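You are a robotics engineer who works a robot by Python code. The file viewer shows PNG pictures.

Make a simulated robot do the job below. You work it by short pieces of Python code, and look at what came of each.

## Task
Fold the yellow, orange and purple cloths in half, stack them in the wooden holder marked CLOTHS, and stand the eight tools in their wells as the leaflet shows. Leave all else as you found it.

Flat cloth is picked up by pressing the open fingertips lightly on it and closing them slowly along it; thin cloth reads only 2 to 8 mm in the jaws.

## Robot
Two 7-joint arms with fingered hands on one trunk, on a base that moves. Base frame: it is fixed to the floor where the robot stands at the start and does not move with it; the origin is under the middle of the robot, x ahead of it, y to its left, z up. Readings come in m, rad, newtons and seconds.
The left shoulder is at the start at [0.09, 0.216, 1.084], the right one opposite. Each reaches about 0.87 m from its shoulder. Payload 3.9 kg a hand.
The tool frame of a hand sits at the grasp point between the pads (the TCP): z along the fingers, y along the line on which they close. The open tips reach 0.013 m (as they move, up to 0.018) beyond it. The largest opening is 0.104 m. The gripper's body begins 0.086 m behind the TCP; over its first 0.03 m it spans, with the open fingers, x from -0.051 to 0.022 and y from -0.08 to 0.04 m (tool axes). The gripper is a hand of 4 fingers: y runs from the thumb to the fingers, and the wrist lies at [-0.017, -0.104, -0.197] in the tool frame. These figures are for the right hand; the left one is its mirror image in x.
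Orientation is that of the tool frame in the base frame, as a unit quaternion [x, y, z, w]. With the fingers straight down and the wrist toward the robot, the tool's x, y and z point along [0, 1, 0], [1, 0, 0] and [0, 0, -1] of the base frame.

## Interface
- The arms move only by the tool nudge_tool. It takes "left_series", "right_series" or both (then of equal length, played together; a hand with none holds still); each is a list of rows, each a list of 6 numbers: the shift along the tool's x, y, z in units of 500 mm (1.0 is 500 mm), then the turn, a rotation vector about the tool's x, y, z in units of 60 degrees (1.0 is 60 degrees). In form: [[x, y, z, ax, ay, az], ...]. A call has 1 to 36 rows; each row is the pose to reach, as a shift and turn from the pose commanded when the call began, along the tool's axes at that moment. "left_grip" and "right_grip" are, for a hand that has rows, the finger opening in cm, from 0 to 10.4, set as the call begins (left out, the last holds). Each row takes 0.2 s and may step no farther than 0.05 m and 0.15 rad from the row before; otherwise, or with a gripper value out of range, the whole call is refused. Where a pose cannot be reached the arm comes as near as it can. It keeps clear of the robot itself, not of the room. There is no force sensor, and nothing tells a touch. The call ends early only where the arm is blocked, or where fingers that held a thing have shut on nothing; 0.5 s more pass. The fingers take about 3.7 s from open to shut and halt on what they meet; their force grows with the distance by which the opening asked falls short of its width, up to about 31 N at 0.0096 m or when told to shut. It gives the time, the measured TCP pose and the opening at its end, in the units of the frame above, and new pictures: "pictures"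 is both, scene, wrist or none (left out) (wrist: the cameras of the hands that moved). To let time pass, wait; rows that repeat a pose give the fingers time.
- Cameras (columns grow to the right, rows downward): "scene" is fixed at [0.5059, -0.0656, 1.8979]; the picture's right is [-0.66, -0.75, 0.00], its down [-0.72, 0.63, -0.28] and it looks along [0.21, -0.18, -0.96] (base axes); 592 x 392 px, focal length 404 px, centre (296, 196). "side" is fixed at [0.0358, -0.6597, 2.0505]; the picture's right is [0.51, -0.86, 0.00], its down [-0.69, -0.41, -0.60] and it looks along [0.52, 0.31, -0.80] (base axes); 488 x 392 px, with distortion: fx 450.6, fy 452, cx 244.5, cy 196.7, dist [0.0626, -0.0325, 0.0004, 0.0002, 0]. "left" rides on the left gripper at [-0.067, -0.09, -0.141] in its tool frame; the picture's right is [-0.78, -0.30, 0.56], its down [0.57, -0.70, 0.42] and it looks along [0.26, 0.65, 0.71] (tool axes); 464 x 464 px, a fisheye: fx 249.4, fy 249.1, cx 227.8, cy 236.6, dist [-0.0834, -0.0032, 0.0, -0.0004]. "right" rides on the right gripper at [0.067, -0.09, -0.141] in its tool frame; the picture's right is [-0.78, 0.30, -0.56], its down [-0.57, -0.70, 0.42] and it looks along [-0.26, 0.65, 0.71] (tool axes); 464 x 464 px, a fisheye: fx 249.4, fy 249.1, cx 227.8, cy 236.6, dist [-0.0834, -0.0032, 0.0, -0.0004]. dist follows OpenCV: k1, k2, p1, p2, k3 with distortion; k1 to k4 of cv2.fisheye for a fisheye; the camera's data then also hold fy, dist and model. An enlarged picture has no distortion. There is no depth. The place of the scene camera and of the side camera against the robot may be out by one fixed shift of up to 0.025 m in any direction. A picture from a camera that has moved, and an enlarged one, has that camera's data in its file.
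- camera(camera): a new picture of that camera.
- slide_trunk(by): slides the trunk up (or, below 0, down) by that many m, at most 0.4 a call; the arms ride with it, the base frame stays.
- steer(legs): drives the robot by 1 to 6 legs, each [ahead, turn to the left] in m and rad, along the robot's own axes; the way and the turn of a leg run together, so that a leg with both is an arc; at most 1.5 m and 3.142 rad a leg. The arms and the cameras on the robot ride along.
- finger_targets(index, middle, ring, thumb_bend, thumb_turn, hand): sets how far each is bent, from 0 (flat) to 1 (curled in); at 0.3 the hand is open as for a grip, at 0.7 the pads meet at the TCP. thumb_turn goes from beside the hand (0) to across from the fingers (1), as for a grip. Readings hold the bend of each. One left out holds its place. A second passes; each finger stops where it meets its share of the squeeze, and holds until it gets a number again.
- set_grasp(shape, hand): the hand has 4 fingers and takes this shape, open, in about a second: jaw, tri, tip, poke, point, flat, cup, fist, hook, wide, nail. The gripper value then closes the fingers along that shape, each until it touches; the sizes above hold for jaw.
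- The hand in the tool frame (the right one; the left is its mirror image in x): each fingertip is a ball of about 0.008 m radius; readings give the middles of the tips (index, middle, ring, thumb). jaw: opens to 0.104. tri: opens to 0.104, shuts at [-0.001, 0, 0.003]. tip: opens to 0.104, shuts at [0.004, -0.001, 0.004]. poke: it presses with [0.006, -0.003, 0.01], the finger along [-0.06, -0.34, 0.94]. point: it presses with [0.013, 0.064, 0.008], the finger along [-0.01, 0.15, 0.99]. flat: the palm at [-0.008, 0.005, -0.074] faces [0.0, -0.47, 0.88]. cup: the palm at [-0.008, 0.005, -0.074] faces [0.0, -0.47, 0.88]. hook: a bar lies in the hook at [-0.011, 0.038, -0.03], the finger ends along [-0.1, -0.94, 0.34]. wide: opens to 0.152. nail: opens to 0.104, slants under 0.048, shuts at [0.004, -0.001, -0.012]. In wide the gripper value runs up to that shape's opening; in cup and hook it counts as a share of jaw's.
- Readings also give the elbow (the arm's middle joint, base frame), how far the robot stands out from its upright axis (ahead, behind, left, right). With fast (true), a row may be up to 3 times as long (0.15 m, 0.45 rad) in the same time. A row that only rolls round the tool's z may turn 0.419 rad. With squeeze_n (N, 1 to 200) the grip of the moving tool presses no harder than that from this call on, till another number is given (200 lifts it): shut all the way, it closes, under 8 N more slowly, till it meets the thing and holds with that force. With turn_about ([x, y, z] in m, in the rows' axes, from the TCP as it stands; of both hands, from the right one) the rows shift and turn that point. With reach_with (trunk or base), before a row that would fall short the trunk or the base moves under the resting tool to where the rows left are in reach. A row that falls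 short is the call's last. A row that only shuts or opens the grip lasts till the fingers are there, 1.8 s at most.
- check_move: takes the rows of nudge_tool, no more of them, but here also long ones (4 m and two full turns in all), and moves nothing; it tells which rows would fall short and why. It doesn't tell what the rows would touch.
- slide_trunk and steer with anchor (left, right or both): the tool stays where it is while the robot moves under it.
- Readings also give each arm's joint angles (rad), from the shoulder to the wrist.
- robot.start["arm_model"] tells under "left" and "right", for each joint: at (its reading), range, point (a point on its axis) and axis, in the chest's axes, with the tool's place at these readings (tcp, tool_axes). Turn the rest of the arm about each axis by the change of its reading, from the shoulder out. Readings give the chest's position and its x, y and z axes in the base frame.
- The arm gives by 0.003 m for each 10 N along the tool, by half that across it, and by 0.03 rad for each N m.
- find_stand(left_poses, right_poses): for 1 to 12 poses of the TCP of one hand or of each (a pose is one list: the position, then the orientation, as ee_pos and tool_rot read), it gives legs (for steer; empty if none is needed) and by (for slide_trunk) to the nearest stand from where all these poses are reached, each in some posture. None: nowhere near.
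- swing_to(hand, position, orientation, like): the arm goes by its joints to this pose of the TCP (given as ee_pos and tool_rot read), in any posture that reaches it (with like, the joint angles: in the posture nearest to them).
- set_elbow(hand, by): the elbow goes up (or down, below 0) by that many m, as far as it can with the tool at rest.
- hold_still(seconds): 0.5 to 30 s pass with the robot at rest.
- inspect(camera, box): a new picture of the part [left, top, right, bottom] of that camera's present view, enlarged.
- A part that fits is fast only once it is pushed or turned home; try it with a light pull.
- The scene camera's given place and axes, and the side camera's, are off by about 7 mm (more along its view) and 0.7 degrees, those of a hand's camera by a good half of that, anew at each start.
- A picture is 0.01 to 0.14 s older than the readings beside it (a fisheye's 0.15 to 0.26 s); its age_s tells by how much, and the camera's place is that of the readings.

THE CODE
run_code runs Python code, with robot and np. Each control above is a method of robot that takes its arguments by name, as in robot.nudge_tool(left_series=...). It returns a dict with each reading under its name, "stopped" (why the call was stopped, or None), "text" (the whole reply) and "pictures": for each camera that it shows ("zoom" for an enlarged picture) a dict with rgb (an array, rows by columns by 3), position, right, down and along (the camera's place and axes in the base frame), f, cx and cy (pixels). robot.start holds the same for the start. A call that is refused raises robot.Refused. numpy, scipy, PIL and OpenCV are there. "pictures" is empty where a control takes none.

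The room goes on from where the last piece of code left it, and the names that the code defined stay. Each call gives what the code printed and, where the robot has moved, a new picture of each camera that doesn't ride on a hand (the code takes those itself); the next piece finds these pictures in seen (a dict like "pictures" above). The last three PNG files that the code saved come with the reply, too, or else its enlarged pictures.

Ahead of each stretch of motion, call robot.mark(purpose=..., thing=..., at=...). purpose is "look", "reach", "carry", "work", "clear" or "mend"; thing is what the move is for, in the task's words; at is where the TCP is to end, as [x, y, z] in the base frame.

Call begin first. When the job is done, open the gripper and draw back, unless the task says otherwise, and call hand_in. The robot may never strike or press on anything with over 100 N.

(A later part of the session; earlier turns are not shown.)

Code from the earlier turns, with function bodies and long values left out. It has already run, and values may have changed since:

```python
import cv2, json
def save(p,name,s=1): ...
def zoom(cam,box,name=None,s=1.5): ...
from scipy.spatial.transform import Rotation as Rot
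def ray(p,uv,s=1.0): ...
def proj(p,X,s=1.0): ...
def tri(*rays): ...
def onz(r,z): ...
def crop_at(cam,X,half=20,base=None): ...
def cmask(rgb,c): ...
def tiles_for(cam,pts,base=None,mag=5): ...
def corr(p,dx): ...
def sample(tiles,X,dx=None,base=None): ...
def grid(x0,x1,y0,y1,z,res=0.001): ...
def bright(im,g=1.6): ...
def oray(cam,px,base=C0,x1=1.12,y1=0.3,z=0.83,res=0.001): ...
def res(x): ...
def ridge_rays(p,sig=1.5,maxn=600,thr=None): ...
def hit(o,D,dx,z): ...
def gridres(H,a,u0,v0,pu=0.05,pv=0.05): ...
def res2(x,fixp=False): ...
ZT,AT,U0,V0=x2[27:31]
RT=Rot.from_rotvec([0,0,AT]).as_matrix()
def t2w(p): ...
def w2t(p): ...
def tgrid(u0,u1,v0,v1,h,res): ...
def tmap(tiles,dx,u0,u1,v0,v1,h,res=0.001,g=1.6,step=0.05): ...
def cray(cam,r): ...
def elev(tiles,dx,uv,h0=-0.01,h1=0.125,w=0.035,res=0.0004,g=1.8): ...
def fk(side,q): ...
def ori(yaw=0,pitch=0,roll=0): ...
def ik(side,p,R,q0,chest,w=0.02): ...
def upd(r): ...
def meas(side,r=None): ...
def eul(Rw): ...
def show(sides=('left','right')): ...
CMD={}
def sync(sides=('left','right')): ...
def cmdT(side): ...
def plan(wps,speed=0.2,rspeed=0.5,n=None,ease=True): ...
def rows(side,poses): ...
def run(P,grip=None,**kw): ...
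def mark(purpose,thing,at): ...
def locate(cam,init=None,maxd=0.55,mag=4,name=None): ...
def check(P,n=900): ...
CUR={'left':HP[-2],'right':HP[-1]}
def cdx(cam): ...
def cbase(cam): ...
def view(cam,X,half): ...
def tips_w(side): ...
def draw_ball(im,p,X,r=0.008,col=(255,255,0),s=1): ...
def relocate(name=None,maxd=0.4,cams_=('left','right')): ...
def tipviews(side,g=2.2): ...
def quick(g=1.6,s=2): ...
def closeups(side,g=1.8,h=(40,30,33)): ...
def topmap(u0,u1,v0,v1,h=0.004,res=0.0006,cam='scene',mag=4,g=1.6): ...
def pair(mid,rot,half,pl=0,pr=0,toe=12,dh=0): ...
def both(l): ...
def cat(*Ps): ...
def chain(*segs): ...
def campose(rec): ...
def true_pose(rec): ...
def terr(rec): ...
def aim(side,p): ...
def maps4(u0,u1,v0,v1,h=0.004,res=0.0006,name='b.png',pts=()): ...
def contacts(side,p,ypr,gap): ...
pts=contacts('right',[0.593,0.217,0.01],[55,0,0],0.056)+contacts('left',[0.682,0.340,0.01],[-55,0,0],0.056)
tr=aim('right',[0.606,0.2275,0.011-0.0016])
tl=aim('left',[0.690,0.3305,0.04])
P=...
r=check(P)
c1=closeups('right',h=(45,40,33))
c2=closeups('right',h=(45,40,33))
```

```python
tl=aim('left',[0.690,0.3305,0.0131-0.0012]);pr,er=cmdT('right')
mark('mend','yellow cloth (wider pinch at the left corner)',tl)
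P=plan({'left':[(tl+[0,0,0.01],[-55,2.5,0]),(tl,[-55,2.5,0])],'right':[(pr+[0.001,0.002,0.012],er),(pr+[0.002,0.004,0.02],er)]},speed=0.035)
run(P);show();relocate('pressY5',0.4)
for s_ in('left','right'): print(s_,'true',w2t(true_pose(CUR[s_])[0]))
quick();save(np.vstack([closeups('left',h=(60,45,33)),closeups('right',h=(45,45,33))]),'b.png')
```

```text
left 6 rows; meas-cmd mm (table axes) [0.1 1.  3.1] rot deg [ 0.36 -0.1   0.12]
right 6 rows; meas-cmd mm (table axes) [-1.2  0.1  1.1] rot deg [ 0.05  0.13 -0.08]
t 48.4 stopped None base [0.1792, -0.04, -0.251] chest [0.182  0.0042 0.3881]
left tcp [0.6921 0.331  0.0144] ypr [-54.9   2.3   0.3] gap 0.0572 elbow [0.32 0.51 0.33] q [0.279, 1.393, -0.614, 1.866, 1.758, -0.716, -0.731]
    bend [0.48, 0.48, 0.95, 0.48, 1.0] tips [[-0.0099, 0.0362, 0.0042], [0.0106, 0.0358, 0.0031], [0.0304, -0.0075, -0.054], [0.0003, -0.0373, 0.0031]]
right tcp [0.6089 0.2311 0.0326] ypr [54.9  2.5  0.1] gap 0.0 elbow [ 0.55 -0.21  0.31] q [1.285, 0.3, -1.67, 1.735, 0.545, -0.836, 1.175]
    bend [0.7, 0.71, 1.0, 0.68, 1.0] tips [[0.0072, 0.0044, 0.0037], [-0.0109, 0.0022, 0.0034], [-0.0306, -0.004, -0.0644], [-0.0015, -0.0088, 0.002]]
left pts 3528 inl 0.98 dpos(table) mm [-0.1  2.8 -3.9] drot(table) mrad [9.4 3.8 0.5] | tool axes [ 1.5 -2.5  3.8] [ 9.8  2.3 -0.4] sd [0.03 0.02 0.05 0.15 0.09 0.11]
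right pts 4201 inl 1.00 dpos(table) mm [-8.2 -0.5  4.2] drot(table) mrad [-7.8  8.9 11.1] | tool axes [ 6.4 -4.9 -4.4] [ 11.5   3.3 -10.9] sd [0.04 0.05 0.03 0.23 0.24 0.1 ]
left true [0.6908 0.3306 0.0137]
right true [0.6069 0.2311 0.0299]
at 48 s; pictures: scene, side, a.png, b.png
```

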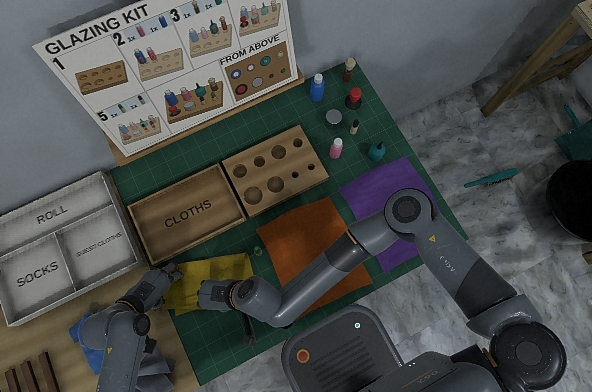

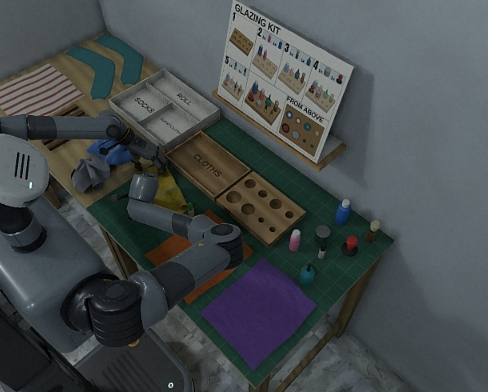

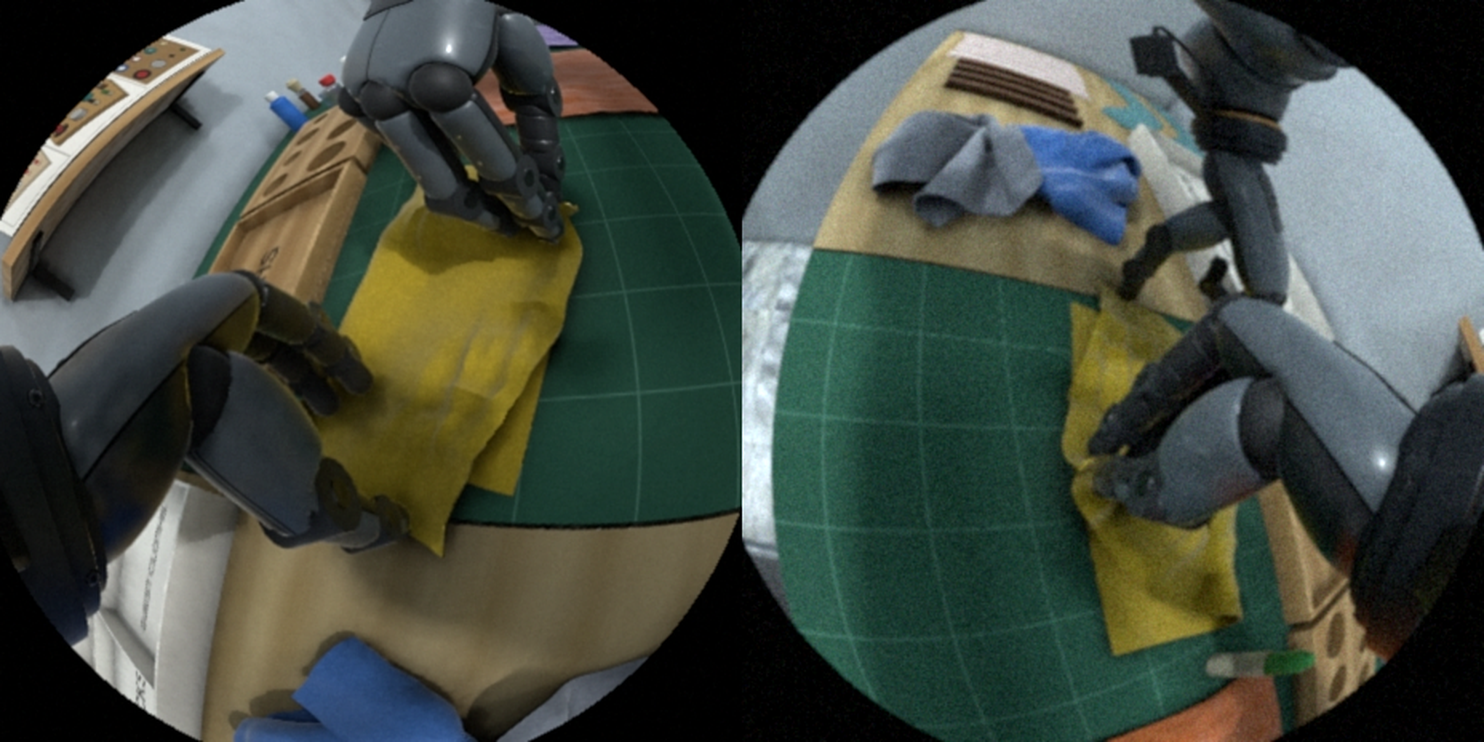

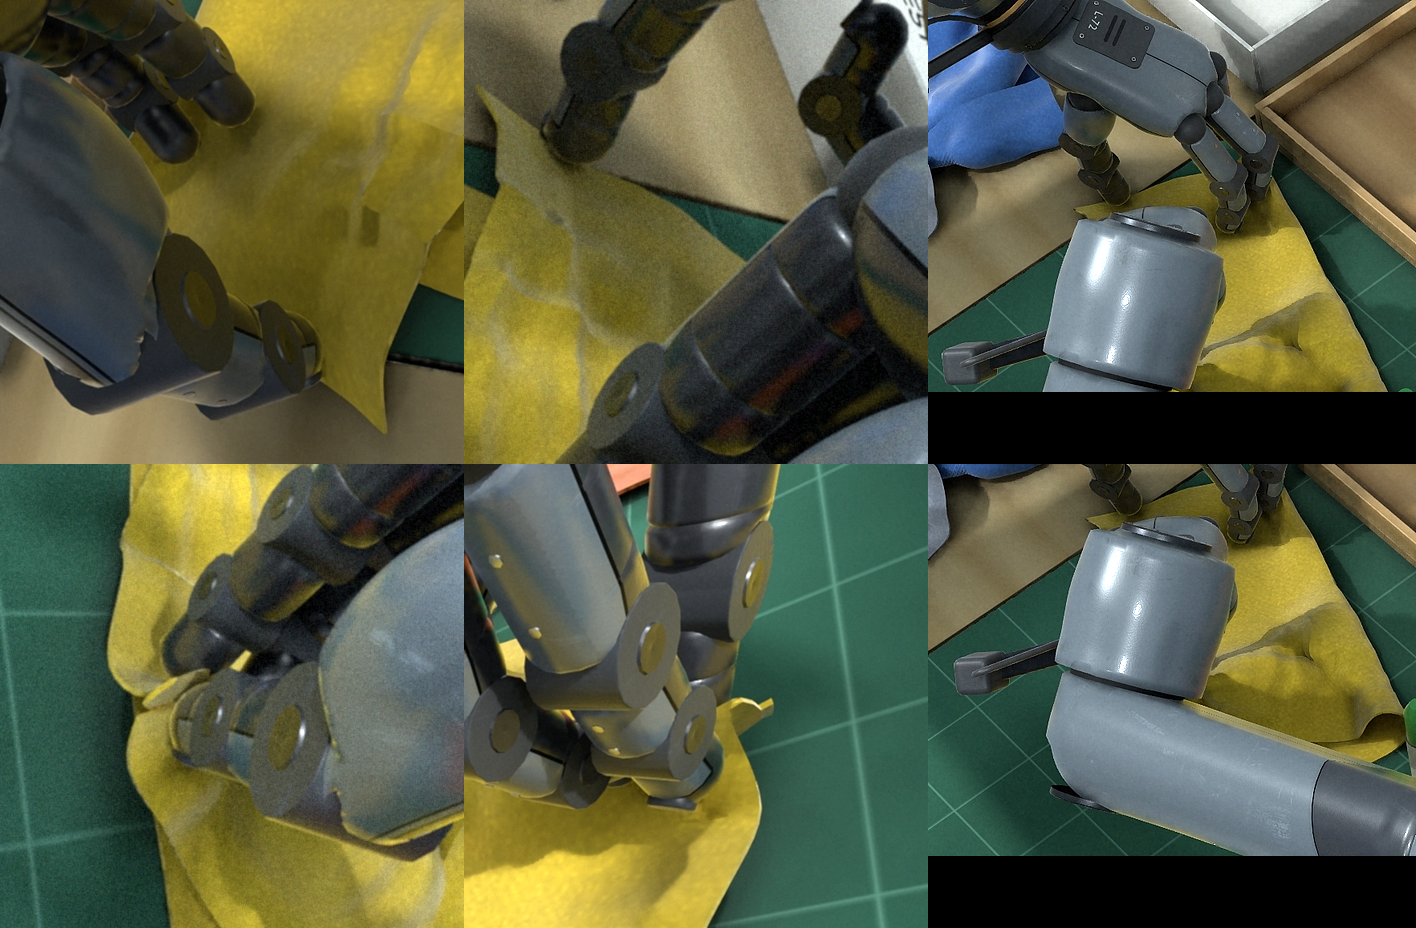

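```python
mark('mend','yellow cloth (pinch the left corner)',cmdT('left')[0])
run({'left':[CMD['left']]},grip=2.4);show(['left'])
c1=closeups('left',h=(45,40,33))
run({'left':[CMD['left']]},grip=0);show(['left'])
c2=closeups('left',h=(45,40,33))
save(np.vstack([c1,c2]),'b.png');quick()
```

```text
left 1 rows; meas-cmd mm (table axes) [0.2 0.4 2.3] rot deg [ 0.15 -0.2   0.01]
STOPPED stopped in row 1 (left hand): the held thing left the tool; the commanded pose is now the measured one t: 49.8
left_ee_pos: [0.7531, 0.1451, 0.8172]
left_tool_rot: [0.984, 0.177, 0.006, 0.021]
left_finger_gap: 0.0213
left_shape: tri
left_bend: [0.63, 0.62, 0.95, 0.62, 1.0]
left_fingertips: [[-0.0072, 0.0186, 0.0029], [0.0112, 0.0193, 0.0027], [0.0304, -0.0075, -0.054], [-0.0008, -0.0177, 0.0023]]
left_joint angles: [0.278, 1.391, -0.614, 1.866, 1.761, -0.714, -0.735]
left_elbow: [0.4371, 0.409, 1.136]
right_ee_pos: [0.6481, 0.07, 0.836]
right_tool_rot: [0.42, 0.907, 0.019, 0.009]
right_finger_gap: 0.0
right_shape: tri
right_bend: [0.7, 0.71, 1.0, 0.68, 1.0]
right_fingertips: [[0.0072, 0.0044, 0
t 49.8 stopped stopped in row 1 (left hand): the held thing left the tool; the commanded pose is now the measured one base [0.1793, -0.04, -0.253] chest [0.1818 0.0045 0.3881]
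left tcp [0.6922 0.3304 0.0136] ypr [-55.    2.5   0.3] gap 0.0213 elbow [0.32 0.51 0.33] q [0.278, 1.391, -0.614, 1.866, 1.761, -0.714, -0.735]
    bend [0.63, 0.62, 0.95, 0.62, 1.0] tips [[-0.0072, 0.0186, 0.0029], [0.0112, 0.0193, 0.0027], [0.0304, -0.0075, -0.054], [-0.0008, -0.0177, 0.0023]]
left 1 rows; meas-cmd mm (table axes) [0.3 0.1 2.8] rot deg [ 0.1  -0.1   0.01]
t 52.0 stopped None base [0.1792, -0.04, -0.251] chest [0.1823 0.0042 0.388 ]
left tcp [0.6922 0.3301 0.0141] ypr [-55.    2.5   0.1] gap 0.0 elbow [0.32 0.51 0.33] q [0.278, 1.393, -0.613, 1.868, 1.763, -0.714, -0.735]
    bend [0.7, 0.72, 0.98, 0.7, 1.0] tips [[-0.0067, 0.0032, 0.0047], [0.0107, -0.001, 0.0031], [0.0306, -0.0067, -0.0594], [0.001, -0.0029, 0.0027]]
at 52 s; pictures: scene, side, b.png, a.png
```

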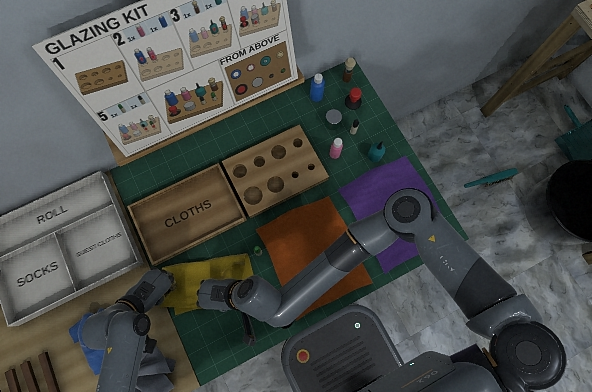

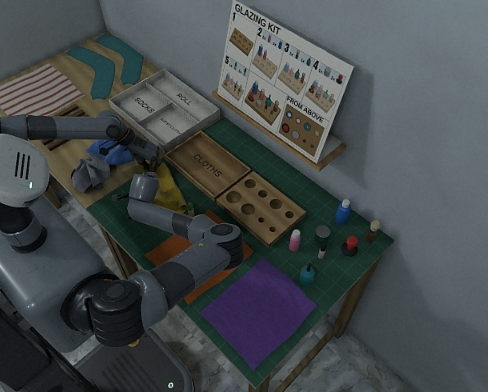

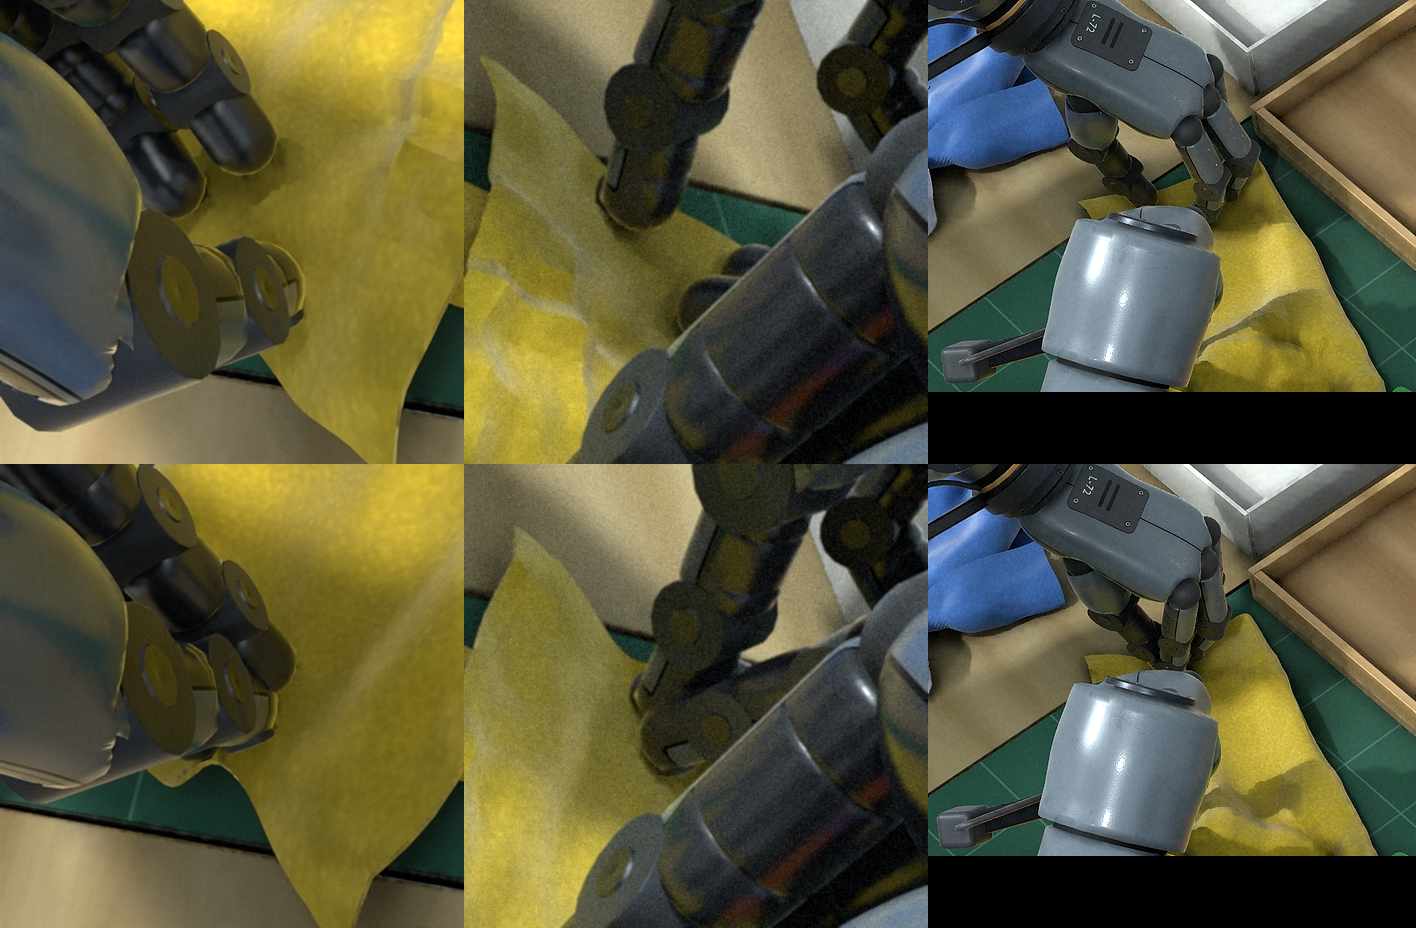

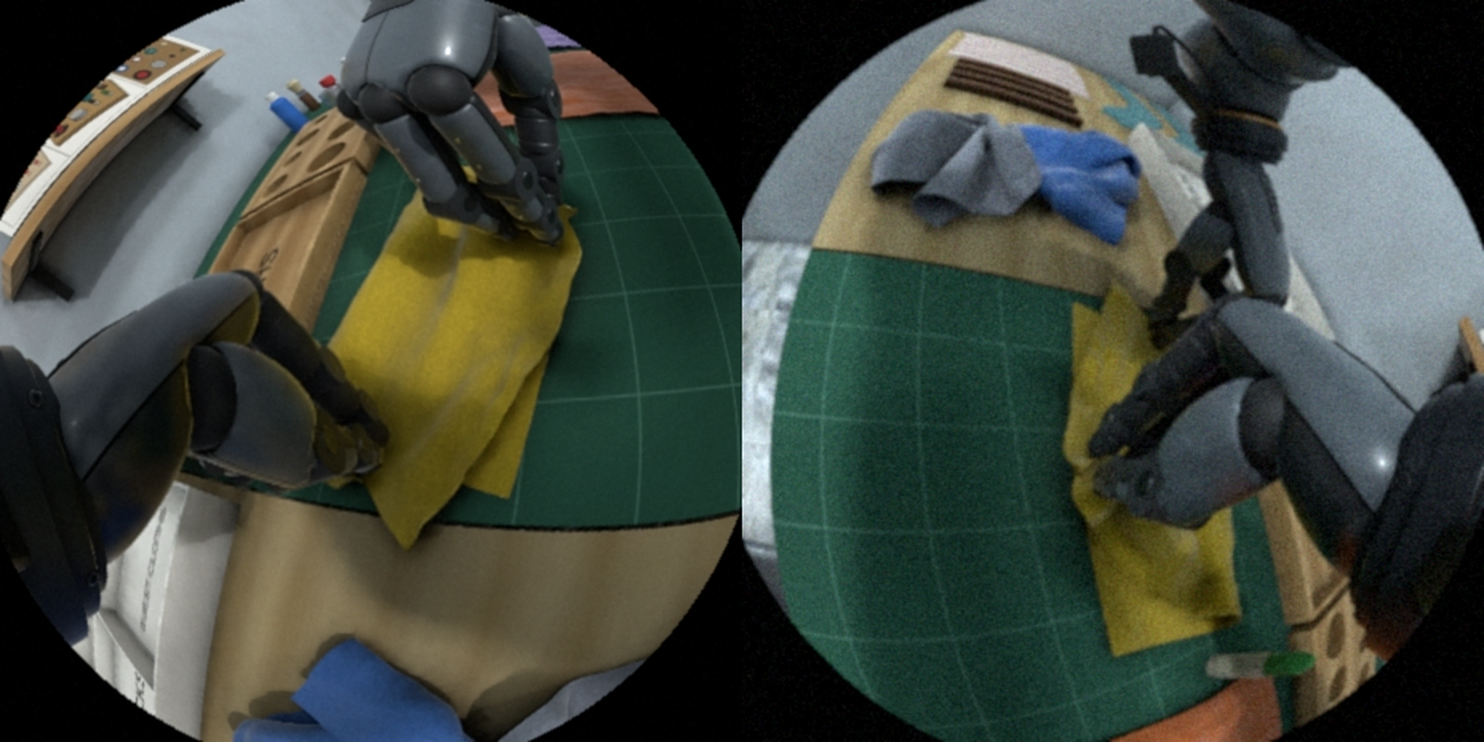

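```python
def run(P,grip=None,**kw):
    a={s_+'_series':rows(s_,l) for s_,l in P.items()}
    if grip is not None:
        for s_ in P:
            g=grip.get(s_) if isinstance(grip,dict) else grip
            if g is not None: a[s_+'_grip']=float(g)
    r=upd(robot.nudge_tool(**a,**kw))
    for s_,l in P.items():
        CMD[s_]=l[-1]
        m=meas(s_);d=m[0]-l[-1][0]
        print(s_,len(l),'rows; meas-cmd mm (table axes)',np.round(d@RT*1000,1),'rot deg',np.round(np.degrees(Rot.from_matrix(m[1]@l[-1][1].T).as_rotvec()@RT),2))
    if r['stopped']:
        print('STOPPED',r['stopped']);sync(list(P))
    return r
CMD['left']=(np.array([0.7531,0.1451,0.8172]),Rot.from_quat([0.984,0.177,0.006,0.021]).as_matrix())
pl,el=cmdT('left')
mark('mend','yellow cloth (lift the left corner a little)',pl+[0,0,0.016])
run(plan({'left':[(pl+[0,0,0.016],[-55,2.5,0])]},speed=0.04));show();relocate('liftY5',0.4,('left',))
save(closeups('left',h=(45,40,33)),'a.png')
maps4(0.5,0.78,0.08,0.45)
```

```text
left 3 rows; meas-cmd mm (table axes) [-0.2  0.4 -0.7] rot deg [ 0.21 -0.05  0.01]
t 53.0 stopped None base [0.1792, -0.04, -0.251] chest [0.1824 0.0046 0.388 ]
left tcp [0.692  0.3307 0.0289] ypr [-55.    2.4   0.2] gap 0.0 elbow [0.32 0.51 0.34] q [0.276, 1.424, -0.59, 1.894, 1.78, -0.726, -0.717]
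    bend [0.7, 0.72, 1.0, 0.7, 1.0] tips [[-0.0067, 0.0032, 0.0047], [0.0107, -0.001, 0.0031], [0.0304, -0.0048, -0.0639], [0.001, -0.0029, 0.0027]]
right tcp [0.6096 0.2315 0.032 ] ypr [54.9  2.3  0. ] gap 0.0 elbow [ 0.55 -0.21  0.31] q [1.285, 0.3, -1.67, 1.733, 0.546, -0.834, 1.173]
    bend [0.7, 0.71, 1.0, 0.68, 1.0] tips [[0.0072, 0.0044, 0.0037], [-0.0109, 0.0022, 0.0034], [-0.0306, -0.004, -0.0644], [-0.0023, -0.0097, 0.0028]]
left pts 3516 inl 0.98 dpos(table) mm [ 0.2  2.6 -3.7] drot(table) mrad [9.8 4.1 1.2] | tool axes [ 1.6 -2.2  3.6] [10.4  2.3 -1. ] sd [0.03 0.02 0.04 0.14 0.1  0.11]
at 53 s; pictures: scene, side, a.png, b.png
```

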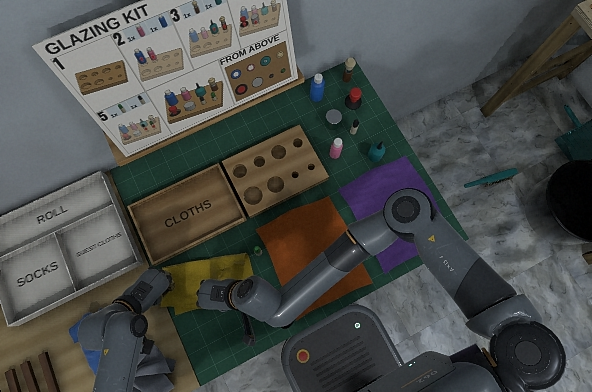

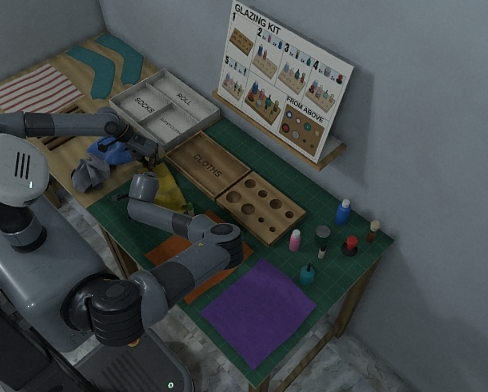

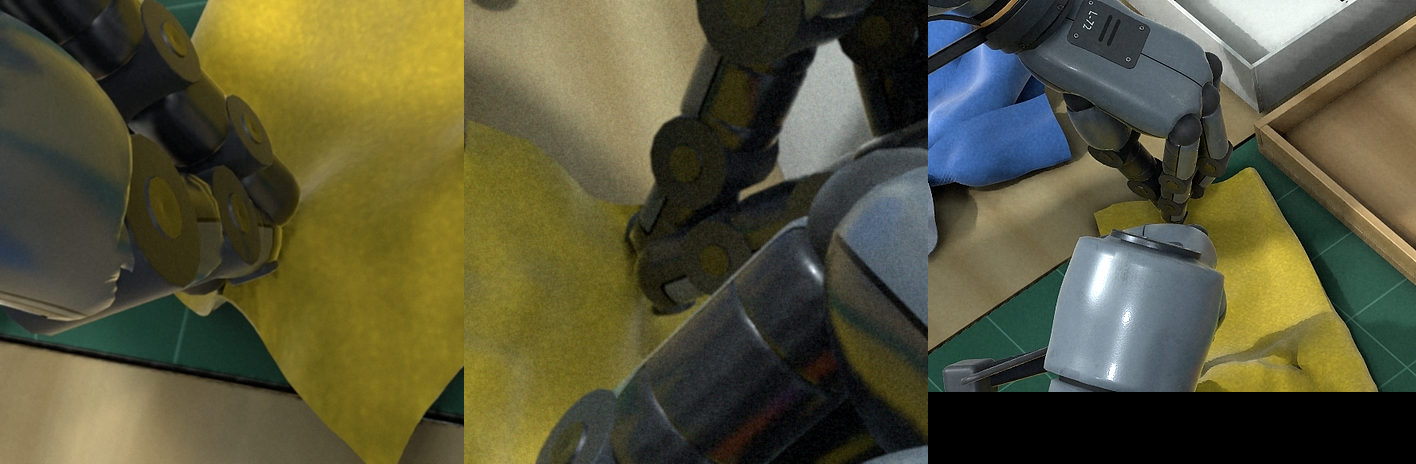

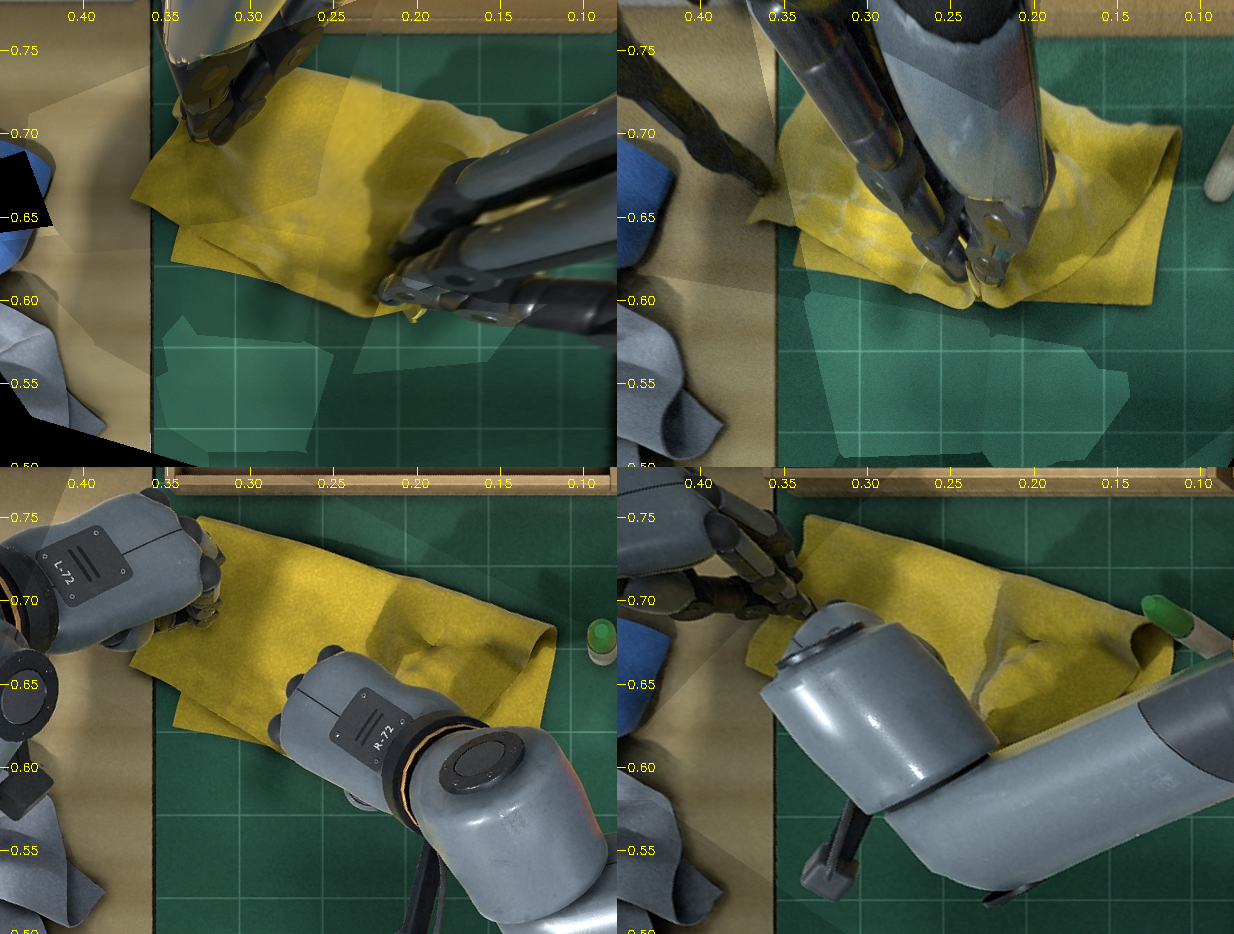

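```python
mark('carry','yellow cloth',[0.715,0.235,0.275])
P=plan({'left':[([0.705,0.322,0.08],[-45,2,0]),([0.715,0.312,0.17],[-32,3,0]),([0.715,0.306,0.262],[-25,5,0])],
        'right':[([0.65,0.205,0.10],[53,2,0]),([0.70,0.175,0.195],[48,3,0]),([0.715,0.166,0.287],[45,5,0])]},speed=0.11)
r=check(P)
if 'every row is in reach' in r['text']:
    run(P);show();quick()
    q=zoom('side',[120,120,240,240]);save(bright(q['rgb']),'b.png',2)
```

```text
check(17 rows): every row is in reach
left 17 rows; meas-cmd mm (table axes) [ 0.1  0.1 -0.4] rot deg [-0.25  0.03  0.06]
right 17 rows; meas-cmd mm (table axes) [0.4 1.4 0.1] rot deg [-0.04  0.21 -0.03]
t 57.0 stopped None base [0.1792, -0.04, -0.251] chest [0.1826 0.0045 0.3876]
left tcp [0.7151 0.3061 0.2616] ypr [-24.9   5.1  -0.2] gap 0.0 elbow [0.29 0.5  0.48] q [0.398, 1.894, -0.353, 2.232, 1.653, -0.696, 0.304]
    bend [0.7, 0.72, 1.0, 0.7, 1.0] tips [[-0.0067, 0.0032, 0.0047], [0.0107, -0.001, 0.0031], [0.0304, -0.0048, -0.0639], [0.001, -0.0019, 0.0031]]
right tcp [0.7154 0.1674 0.2871] ypr [45.   4.8  0.1] gap 0.0 elbow [ 0.55 -0.27  0.46] q [1.658, 0.654, -1.337, 1.871, 1.164, -1.007, 0.956]
    bend [0.7, 0.71, 1.0, 0.68, 1.0] tips [[0.0072, 0.0044, 0.0037], [-0.0109, 0.0017, 0.0042], [-0.0306, -0.004, -0.0644], [-0.0009, -0.009, 0.0011]]
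at 60 s; pictures: scene, side, a.png, b.png
```

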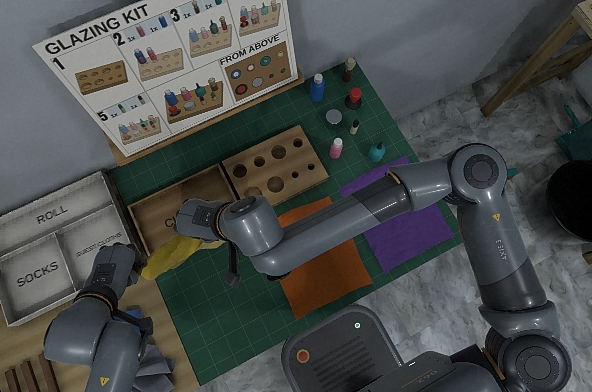

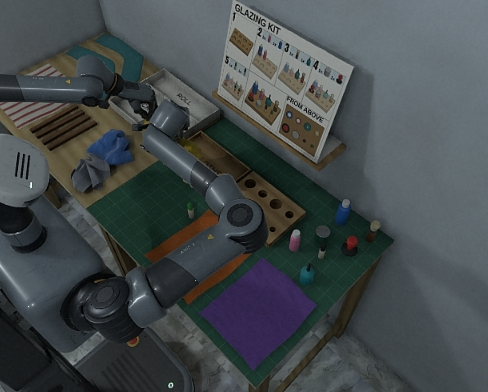

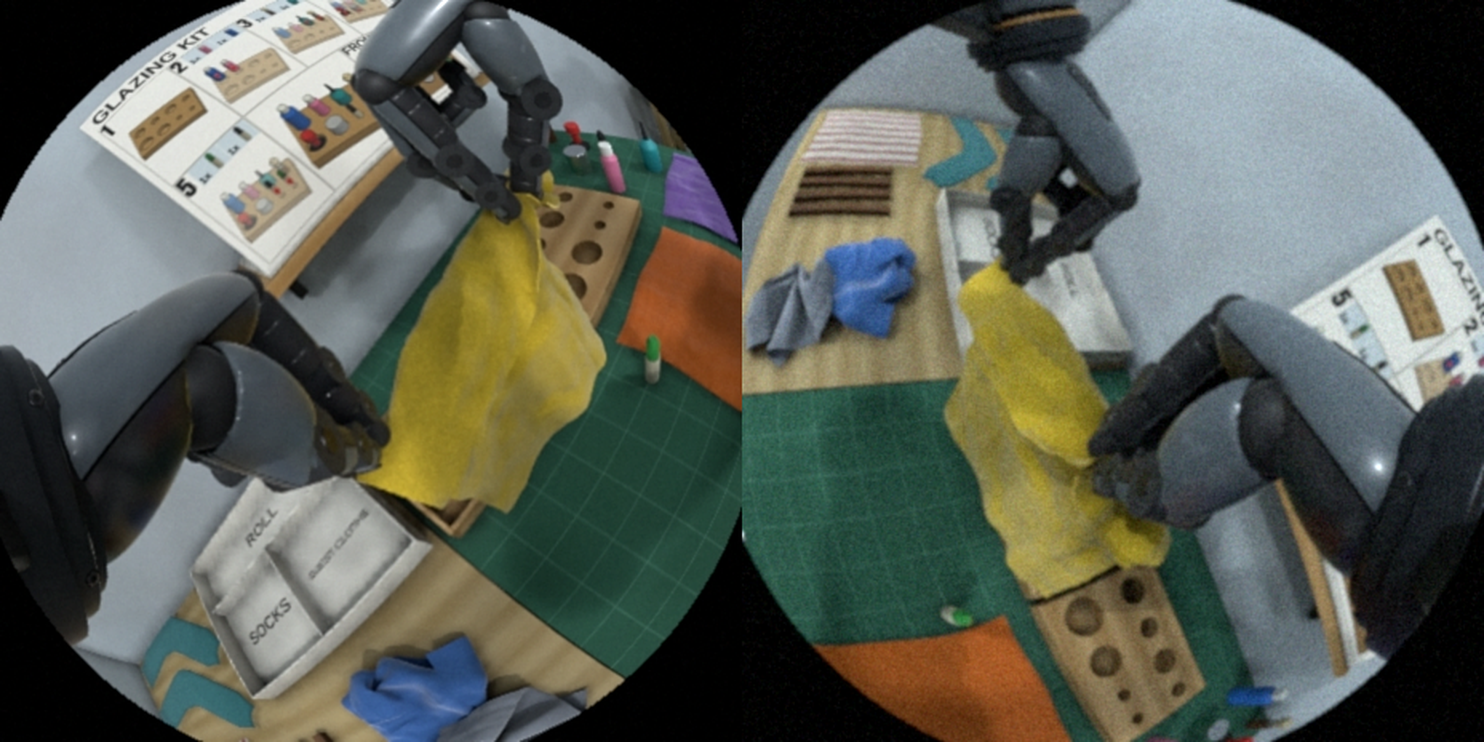

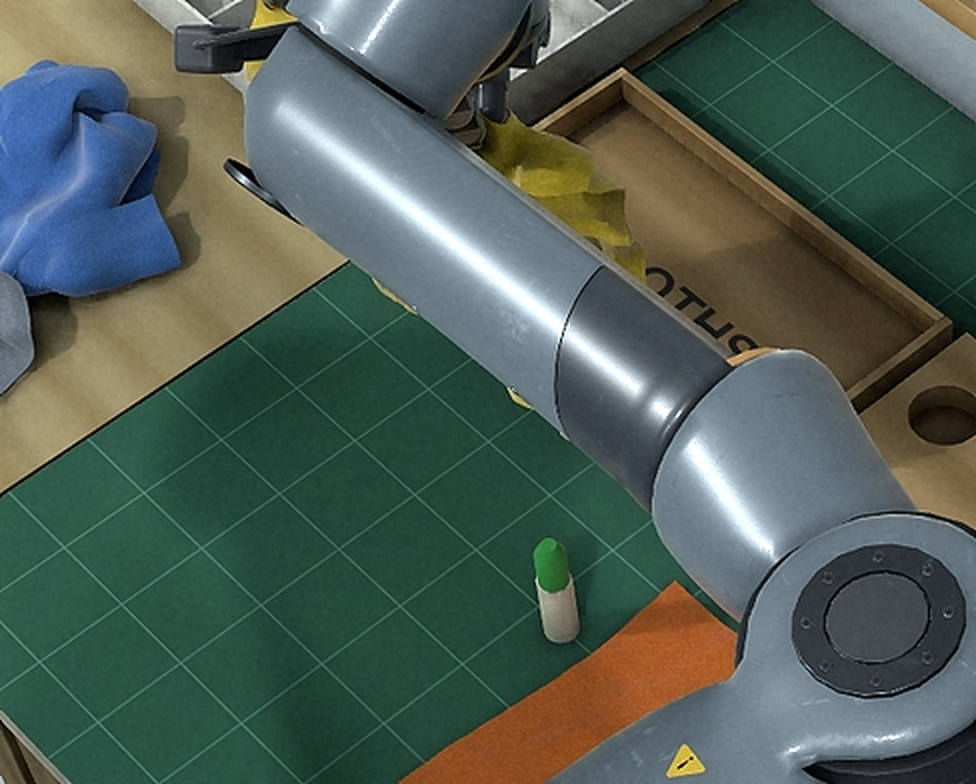

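```python
relocate('hangY2',0.65)
vl=view('left',t2w([0.715,0.225,0.17]),72);vr=view('right',t2w([0.715,0.24,0.17]),80)
vc=view('scene',t2w([0.715,0.235,0.2]),42)
save(bright(vl['rgb']),'a.png',2.2);save(bright(vr['rgb']),'b.png',2.2);save(bright(vc['rgb']),'c.png',2)
```

```text
left pts 3141 inl 0.98 dpos(table) mm [ 1.1  2.2 -2.6] drot(table) mrad [9.2 4.9 3.7] | tool axes [ 2.5 -0.1  2.6] [ 8.3  6.6 -3.2] sd [0.06 0.05 0.05 0.11 0.13 0.06]
right pts 2838 inl 0.97 dpos(table) mm [-5.1  0.1  2.3] drot(table) mrad [-8.   9.4 10.7] | tool axes [ 3.7 -3.4 -2.6] [ 12.3   1.9 -10.5] sd [0.09 0.08 0.04 0.18 0.2  0.06]
at 60 s; pictures: a.png, b.png, c.png
```

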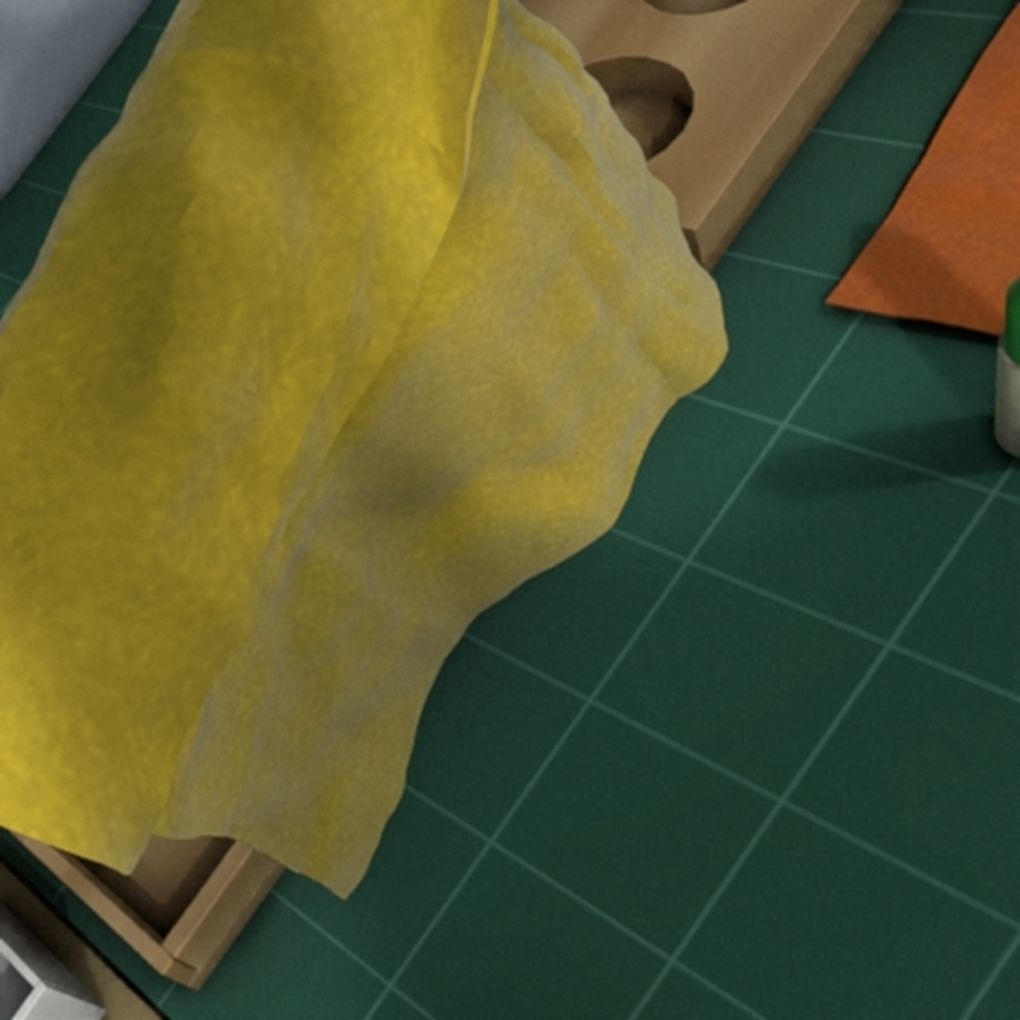

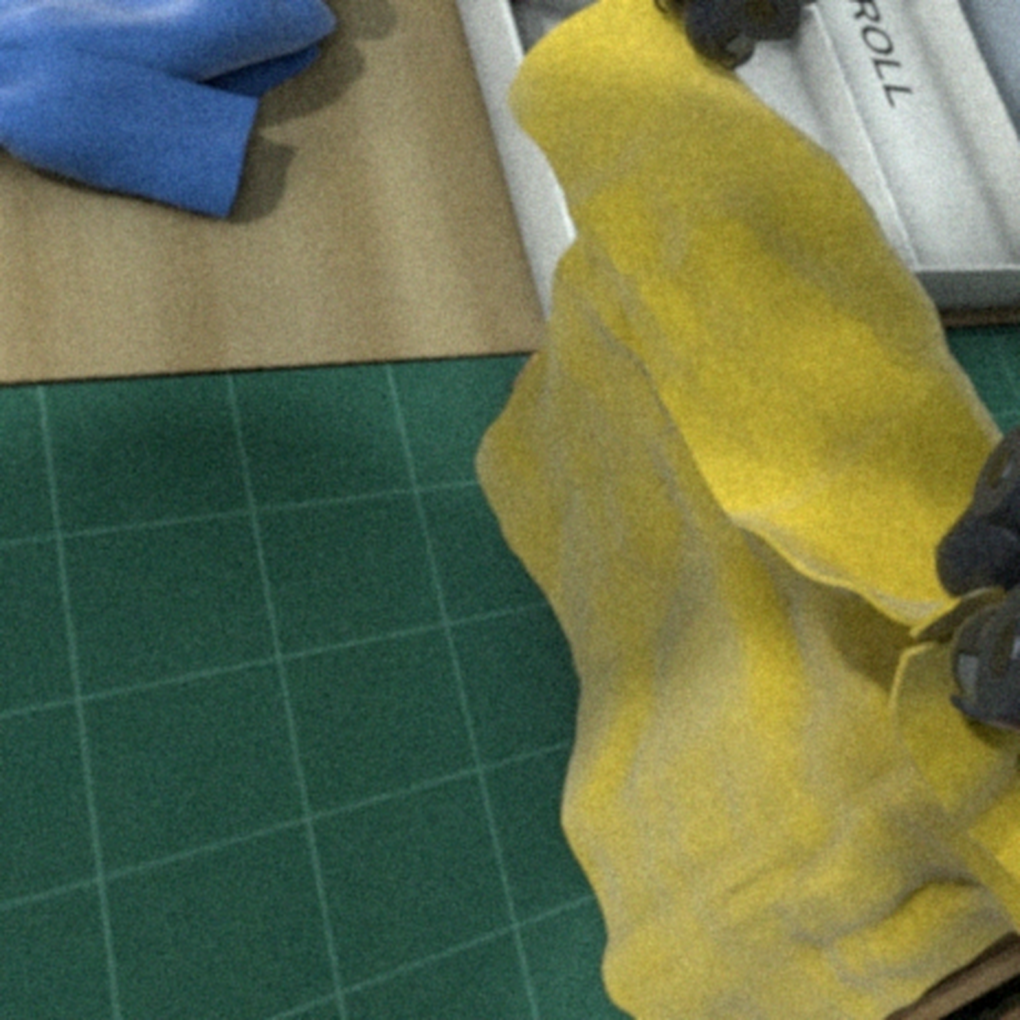

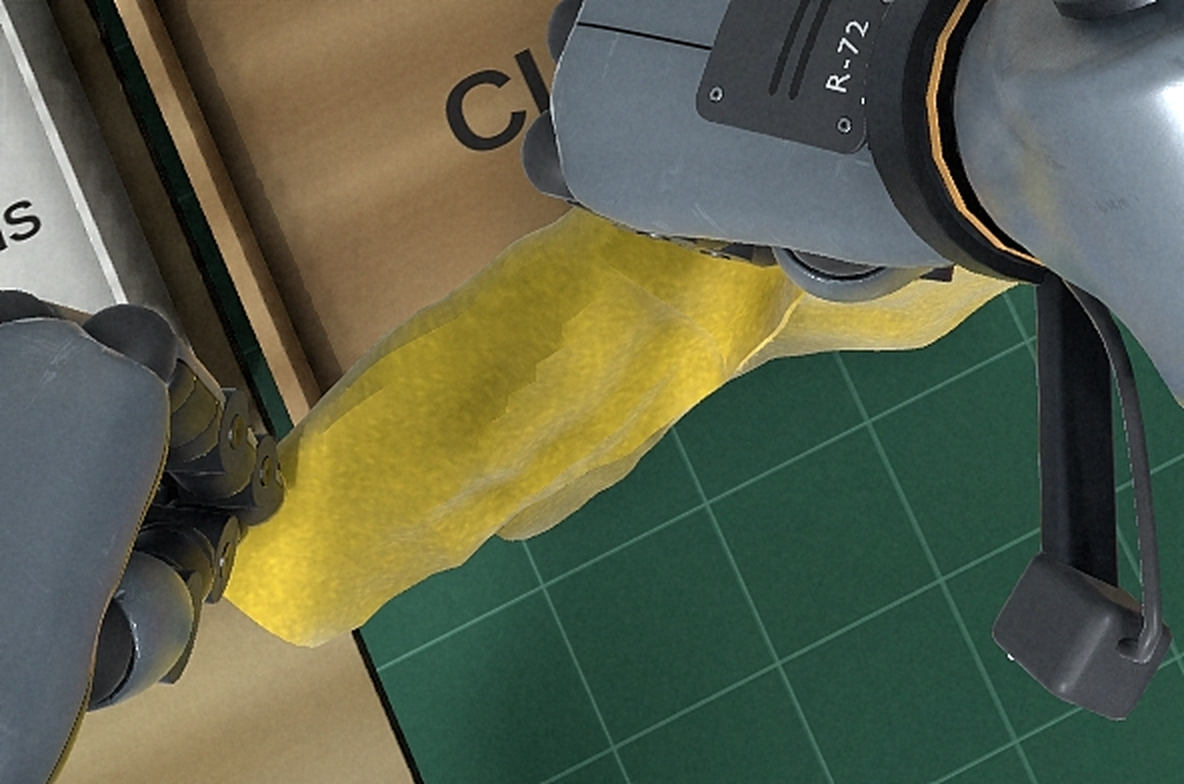

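```python
bl=corr(CUR['left']['base'],CUR['left']['dx']);br=corr(CUR['right']['base'],CUR['right']['dx'])
def epi(src,uv,s,dst,hs,im,s2,col):
    for h in hs:
        q=proj(dst,onz(ray(src,uv,s),ZT+h),s2)[0];cv2.circle(im,(int(q[0]),int(q[1])),2,col,-1);cv2.putText(im,'%d'%round(h*100),(int(q[0])+3,int(q[1])),0,0.45,col)
v2=view('right',t2w([0.715,0.14,0.12]),70)
ims=[cv2.resize(bright(v['rgb']),None,fx=1.5,fy=1.5) for v in(vr,v2)]+[cv2.resize(bright(vc['rgb']),None,fx=1.5,fy=1.5)]
for uv,col,hs in(((345,897),(255,0,0),np.arange(0.02,0.11,0.02)),((728,350),(0,255,255),np.arange(0.02,0.15,0.02)),((133,873),(255,0,255),np.arange(0.18,0.26,0.02))):
    for v,im in zip((vr,v2,vc),ims): epi(vl,uv,2.2,v,hs,im,1.5,col)
    print(uv,[np.round(w2t(onz(ray(vl,uv,2.2),ZT+h)),3) for h in hs])
save(np.hstack(ims[:2]),'a.png');save(ims[2],'b.png')
```

```text
(345, 897) [array([0.737, 0.295, 0.02 ]), array([0.73 , 0.295, 0.04 ]), array([0.722, 0.295, 0.06 ]), array([0.714, 0.294, 0.08 ]), array([0.707, 0.294, 0.1  ])]
(728, 350) [array([0.738, 0.1  , 0.02 ]), array([0.731, 0.11 , 0.04 ]), array([0.723, 0.121, 0.06 ]), array([0.715, 0.131, 0.08 ]), array([0.707, 0.141, 0.1  ]), array([0.7  , 0.152, 0.12 ]), array([0.692, 0.162, 0.14 ])]
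(133, 873) [array([0.708, 0.313, 0.18 ]), array([0.697, 0.311, 0.2  ]), array([0.687, 0.309, 0.22 ]), array([0.676, 0.307, 0.24 ]), array([0.665, 0.305, 0.26 ])]
at 60 s; pictures: a.png, b.png
```

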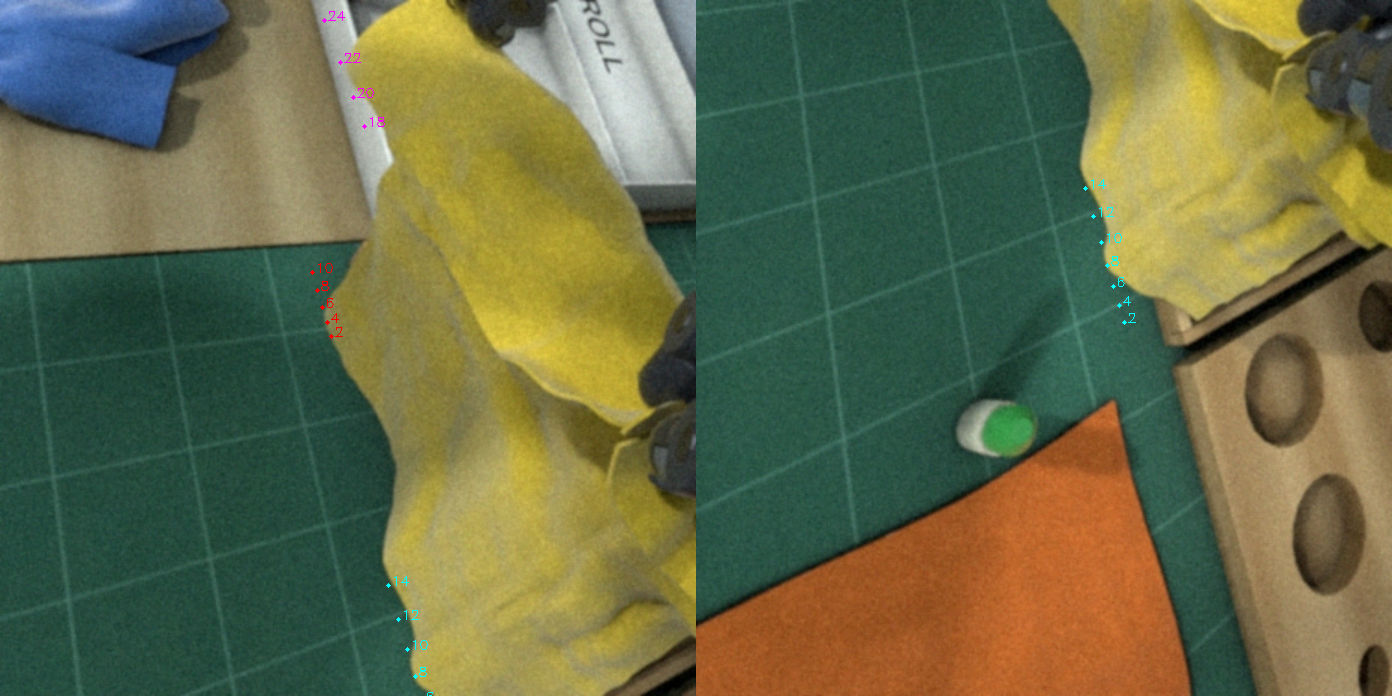

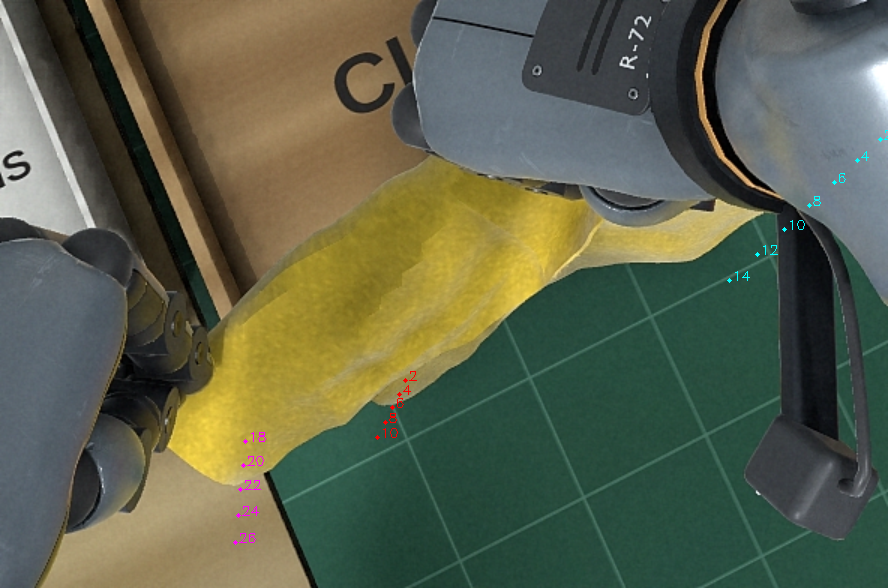

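```python
print([np.round(w2t(onz(ray(v2,(503,320),1.5),ZT+h)),3) for h in(0.03,0.05,0.07)])
mark('work','yellow cloth (lay its first half in the holder)',[0.86,0.233,0.15])
P=plan({'left':[([0.745,0.307,0.262],[-23,7,0]),([0.772,0.308,0.235],[-22,10,0]),([0.81,0.308,0.197],[-20,14,0]),([0.862,0.308,0.147],[-18,18,0])],
        'right':[([0.745,0.164,0.281],[42,8,0]),([0.770,0.162,0.254],[38,12,0]),([0.808,0.162,0.216],[34,17,0]),([0.860,0.162,0.166],[30,22,0])]},speed=0.07)
r=check(P)
if 'every row is in reach' in r['text']:
    run(P);show();quick();relocate('lay1Y',0.5)
    maps4(0.72,0.98,0.04,0.40,h=0.008)
```

```text
[array([0.773, 0.086, 0.03 ]), array([0.763, 0.089, 0.05 ]), array([0.754, 0.092, 0.07 ])]
check(18 rows): every row is in reach
left 18 rows; meas-cmd mm (table axes) [ 1.1 -0.7 -0.2] rot deg [-0.13  0.36 -0.1 ]
right 18 rows; meas-cmd mm (table axes) [-0.5  0.8  0.9] rot deg [-0.12  0.25  0.01]
t 63.5 stopped None base [0.1792, -0.04, -0.251] chest [0.1827 0.0044 0.3889]
left tcp [0.8631 0.3073 0.1468] ypr [-18.   17.7  -0.2] gap 0.0 elbow [0.38 0.48 0.31] q [0.538, 1.194, -0.644, 1.765, 0.93, -0.607, 0.421]
    bend [0.7, 0.72, 1.0, 0.7, 1.0] tips [[-0.0067, 0.0032, 0.0047], [0.0107, -0.001, 0.0031], [0.0304, -0.0048, -0.0639], [0.001, -0.0019, 0.0031]]
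right tcp [0.8595 0.1628 0.1669] ypr [30.  21.7  0. ] gap 0.0 elbow [ 0.56 -0.24  0.35] q [1.353, 0.45, -1.478, 1.428, 0.405, -0.73, 1.339]
    bend [0.7, 0.71, 1.0, 0.68, 1.0] tips [[0.0072, 0.0044, 0.0037], [-0.0109, 0.0017, 0.0042], [-0.0306, -0.004, -0.0644], [-0.0009, -0.009, 0.0011]]
left pts 1655 inl 1.00 dpos(table) mm [ 1.8  2.6 -5.2] drot(table) mrad [ 8.2 14.   3.1] | tool axes [ 3.  -0.7  5.3] [15.8  4.3 -1.9] sd [0.3  0.17 0.1  0.67 1.2  0.3 ]
right pts 2112 inl 0.99 dpos(table) mm [-6.2  2.6  1.9] drot(table) mrad [-8.1 11.3 10.6] | tool axes [ 5.4 -3.1 -3.2] [ 13.8   2.7 -10.3] sd [0.11 0.07 0.06 0.25 0.41 0.08]
at 64 s; pictures: scene, side, a.png, b.png
```

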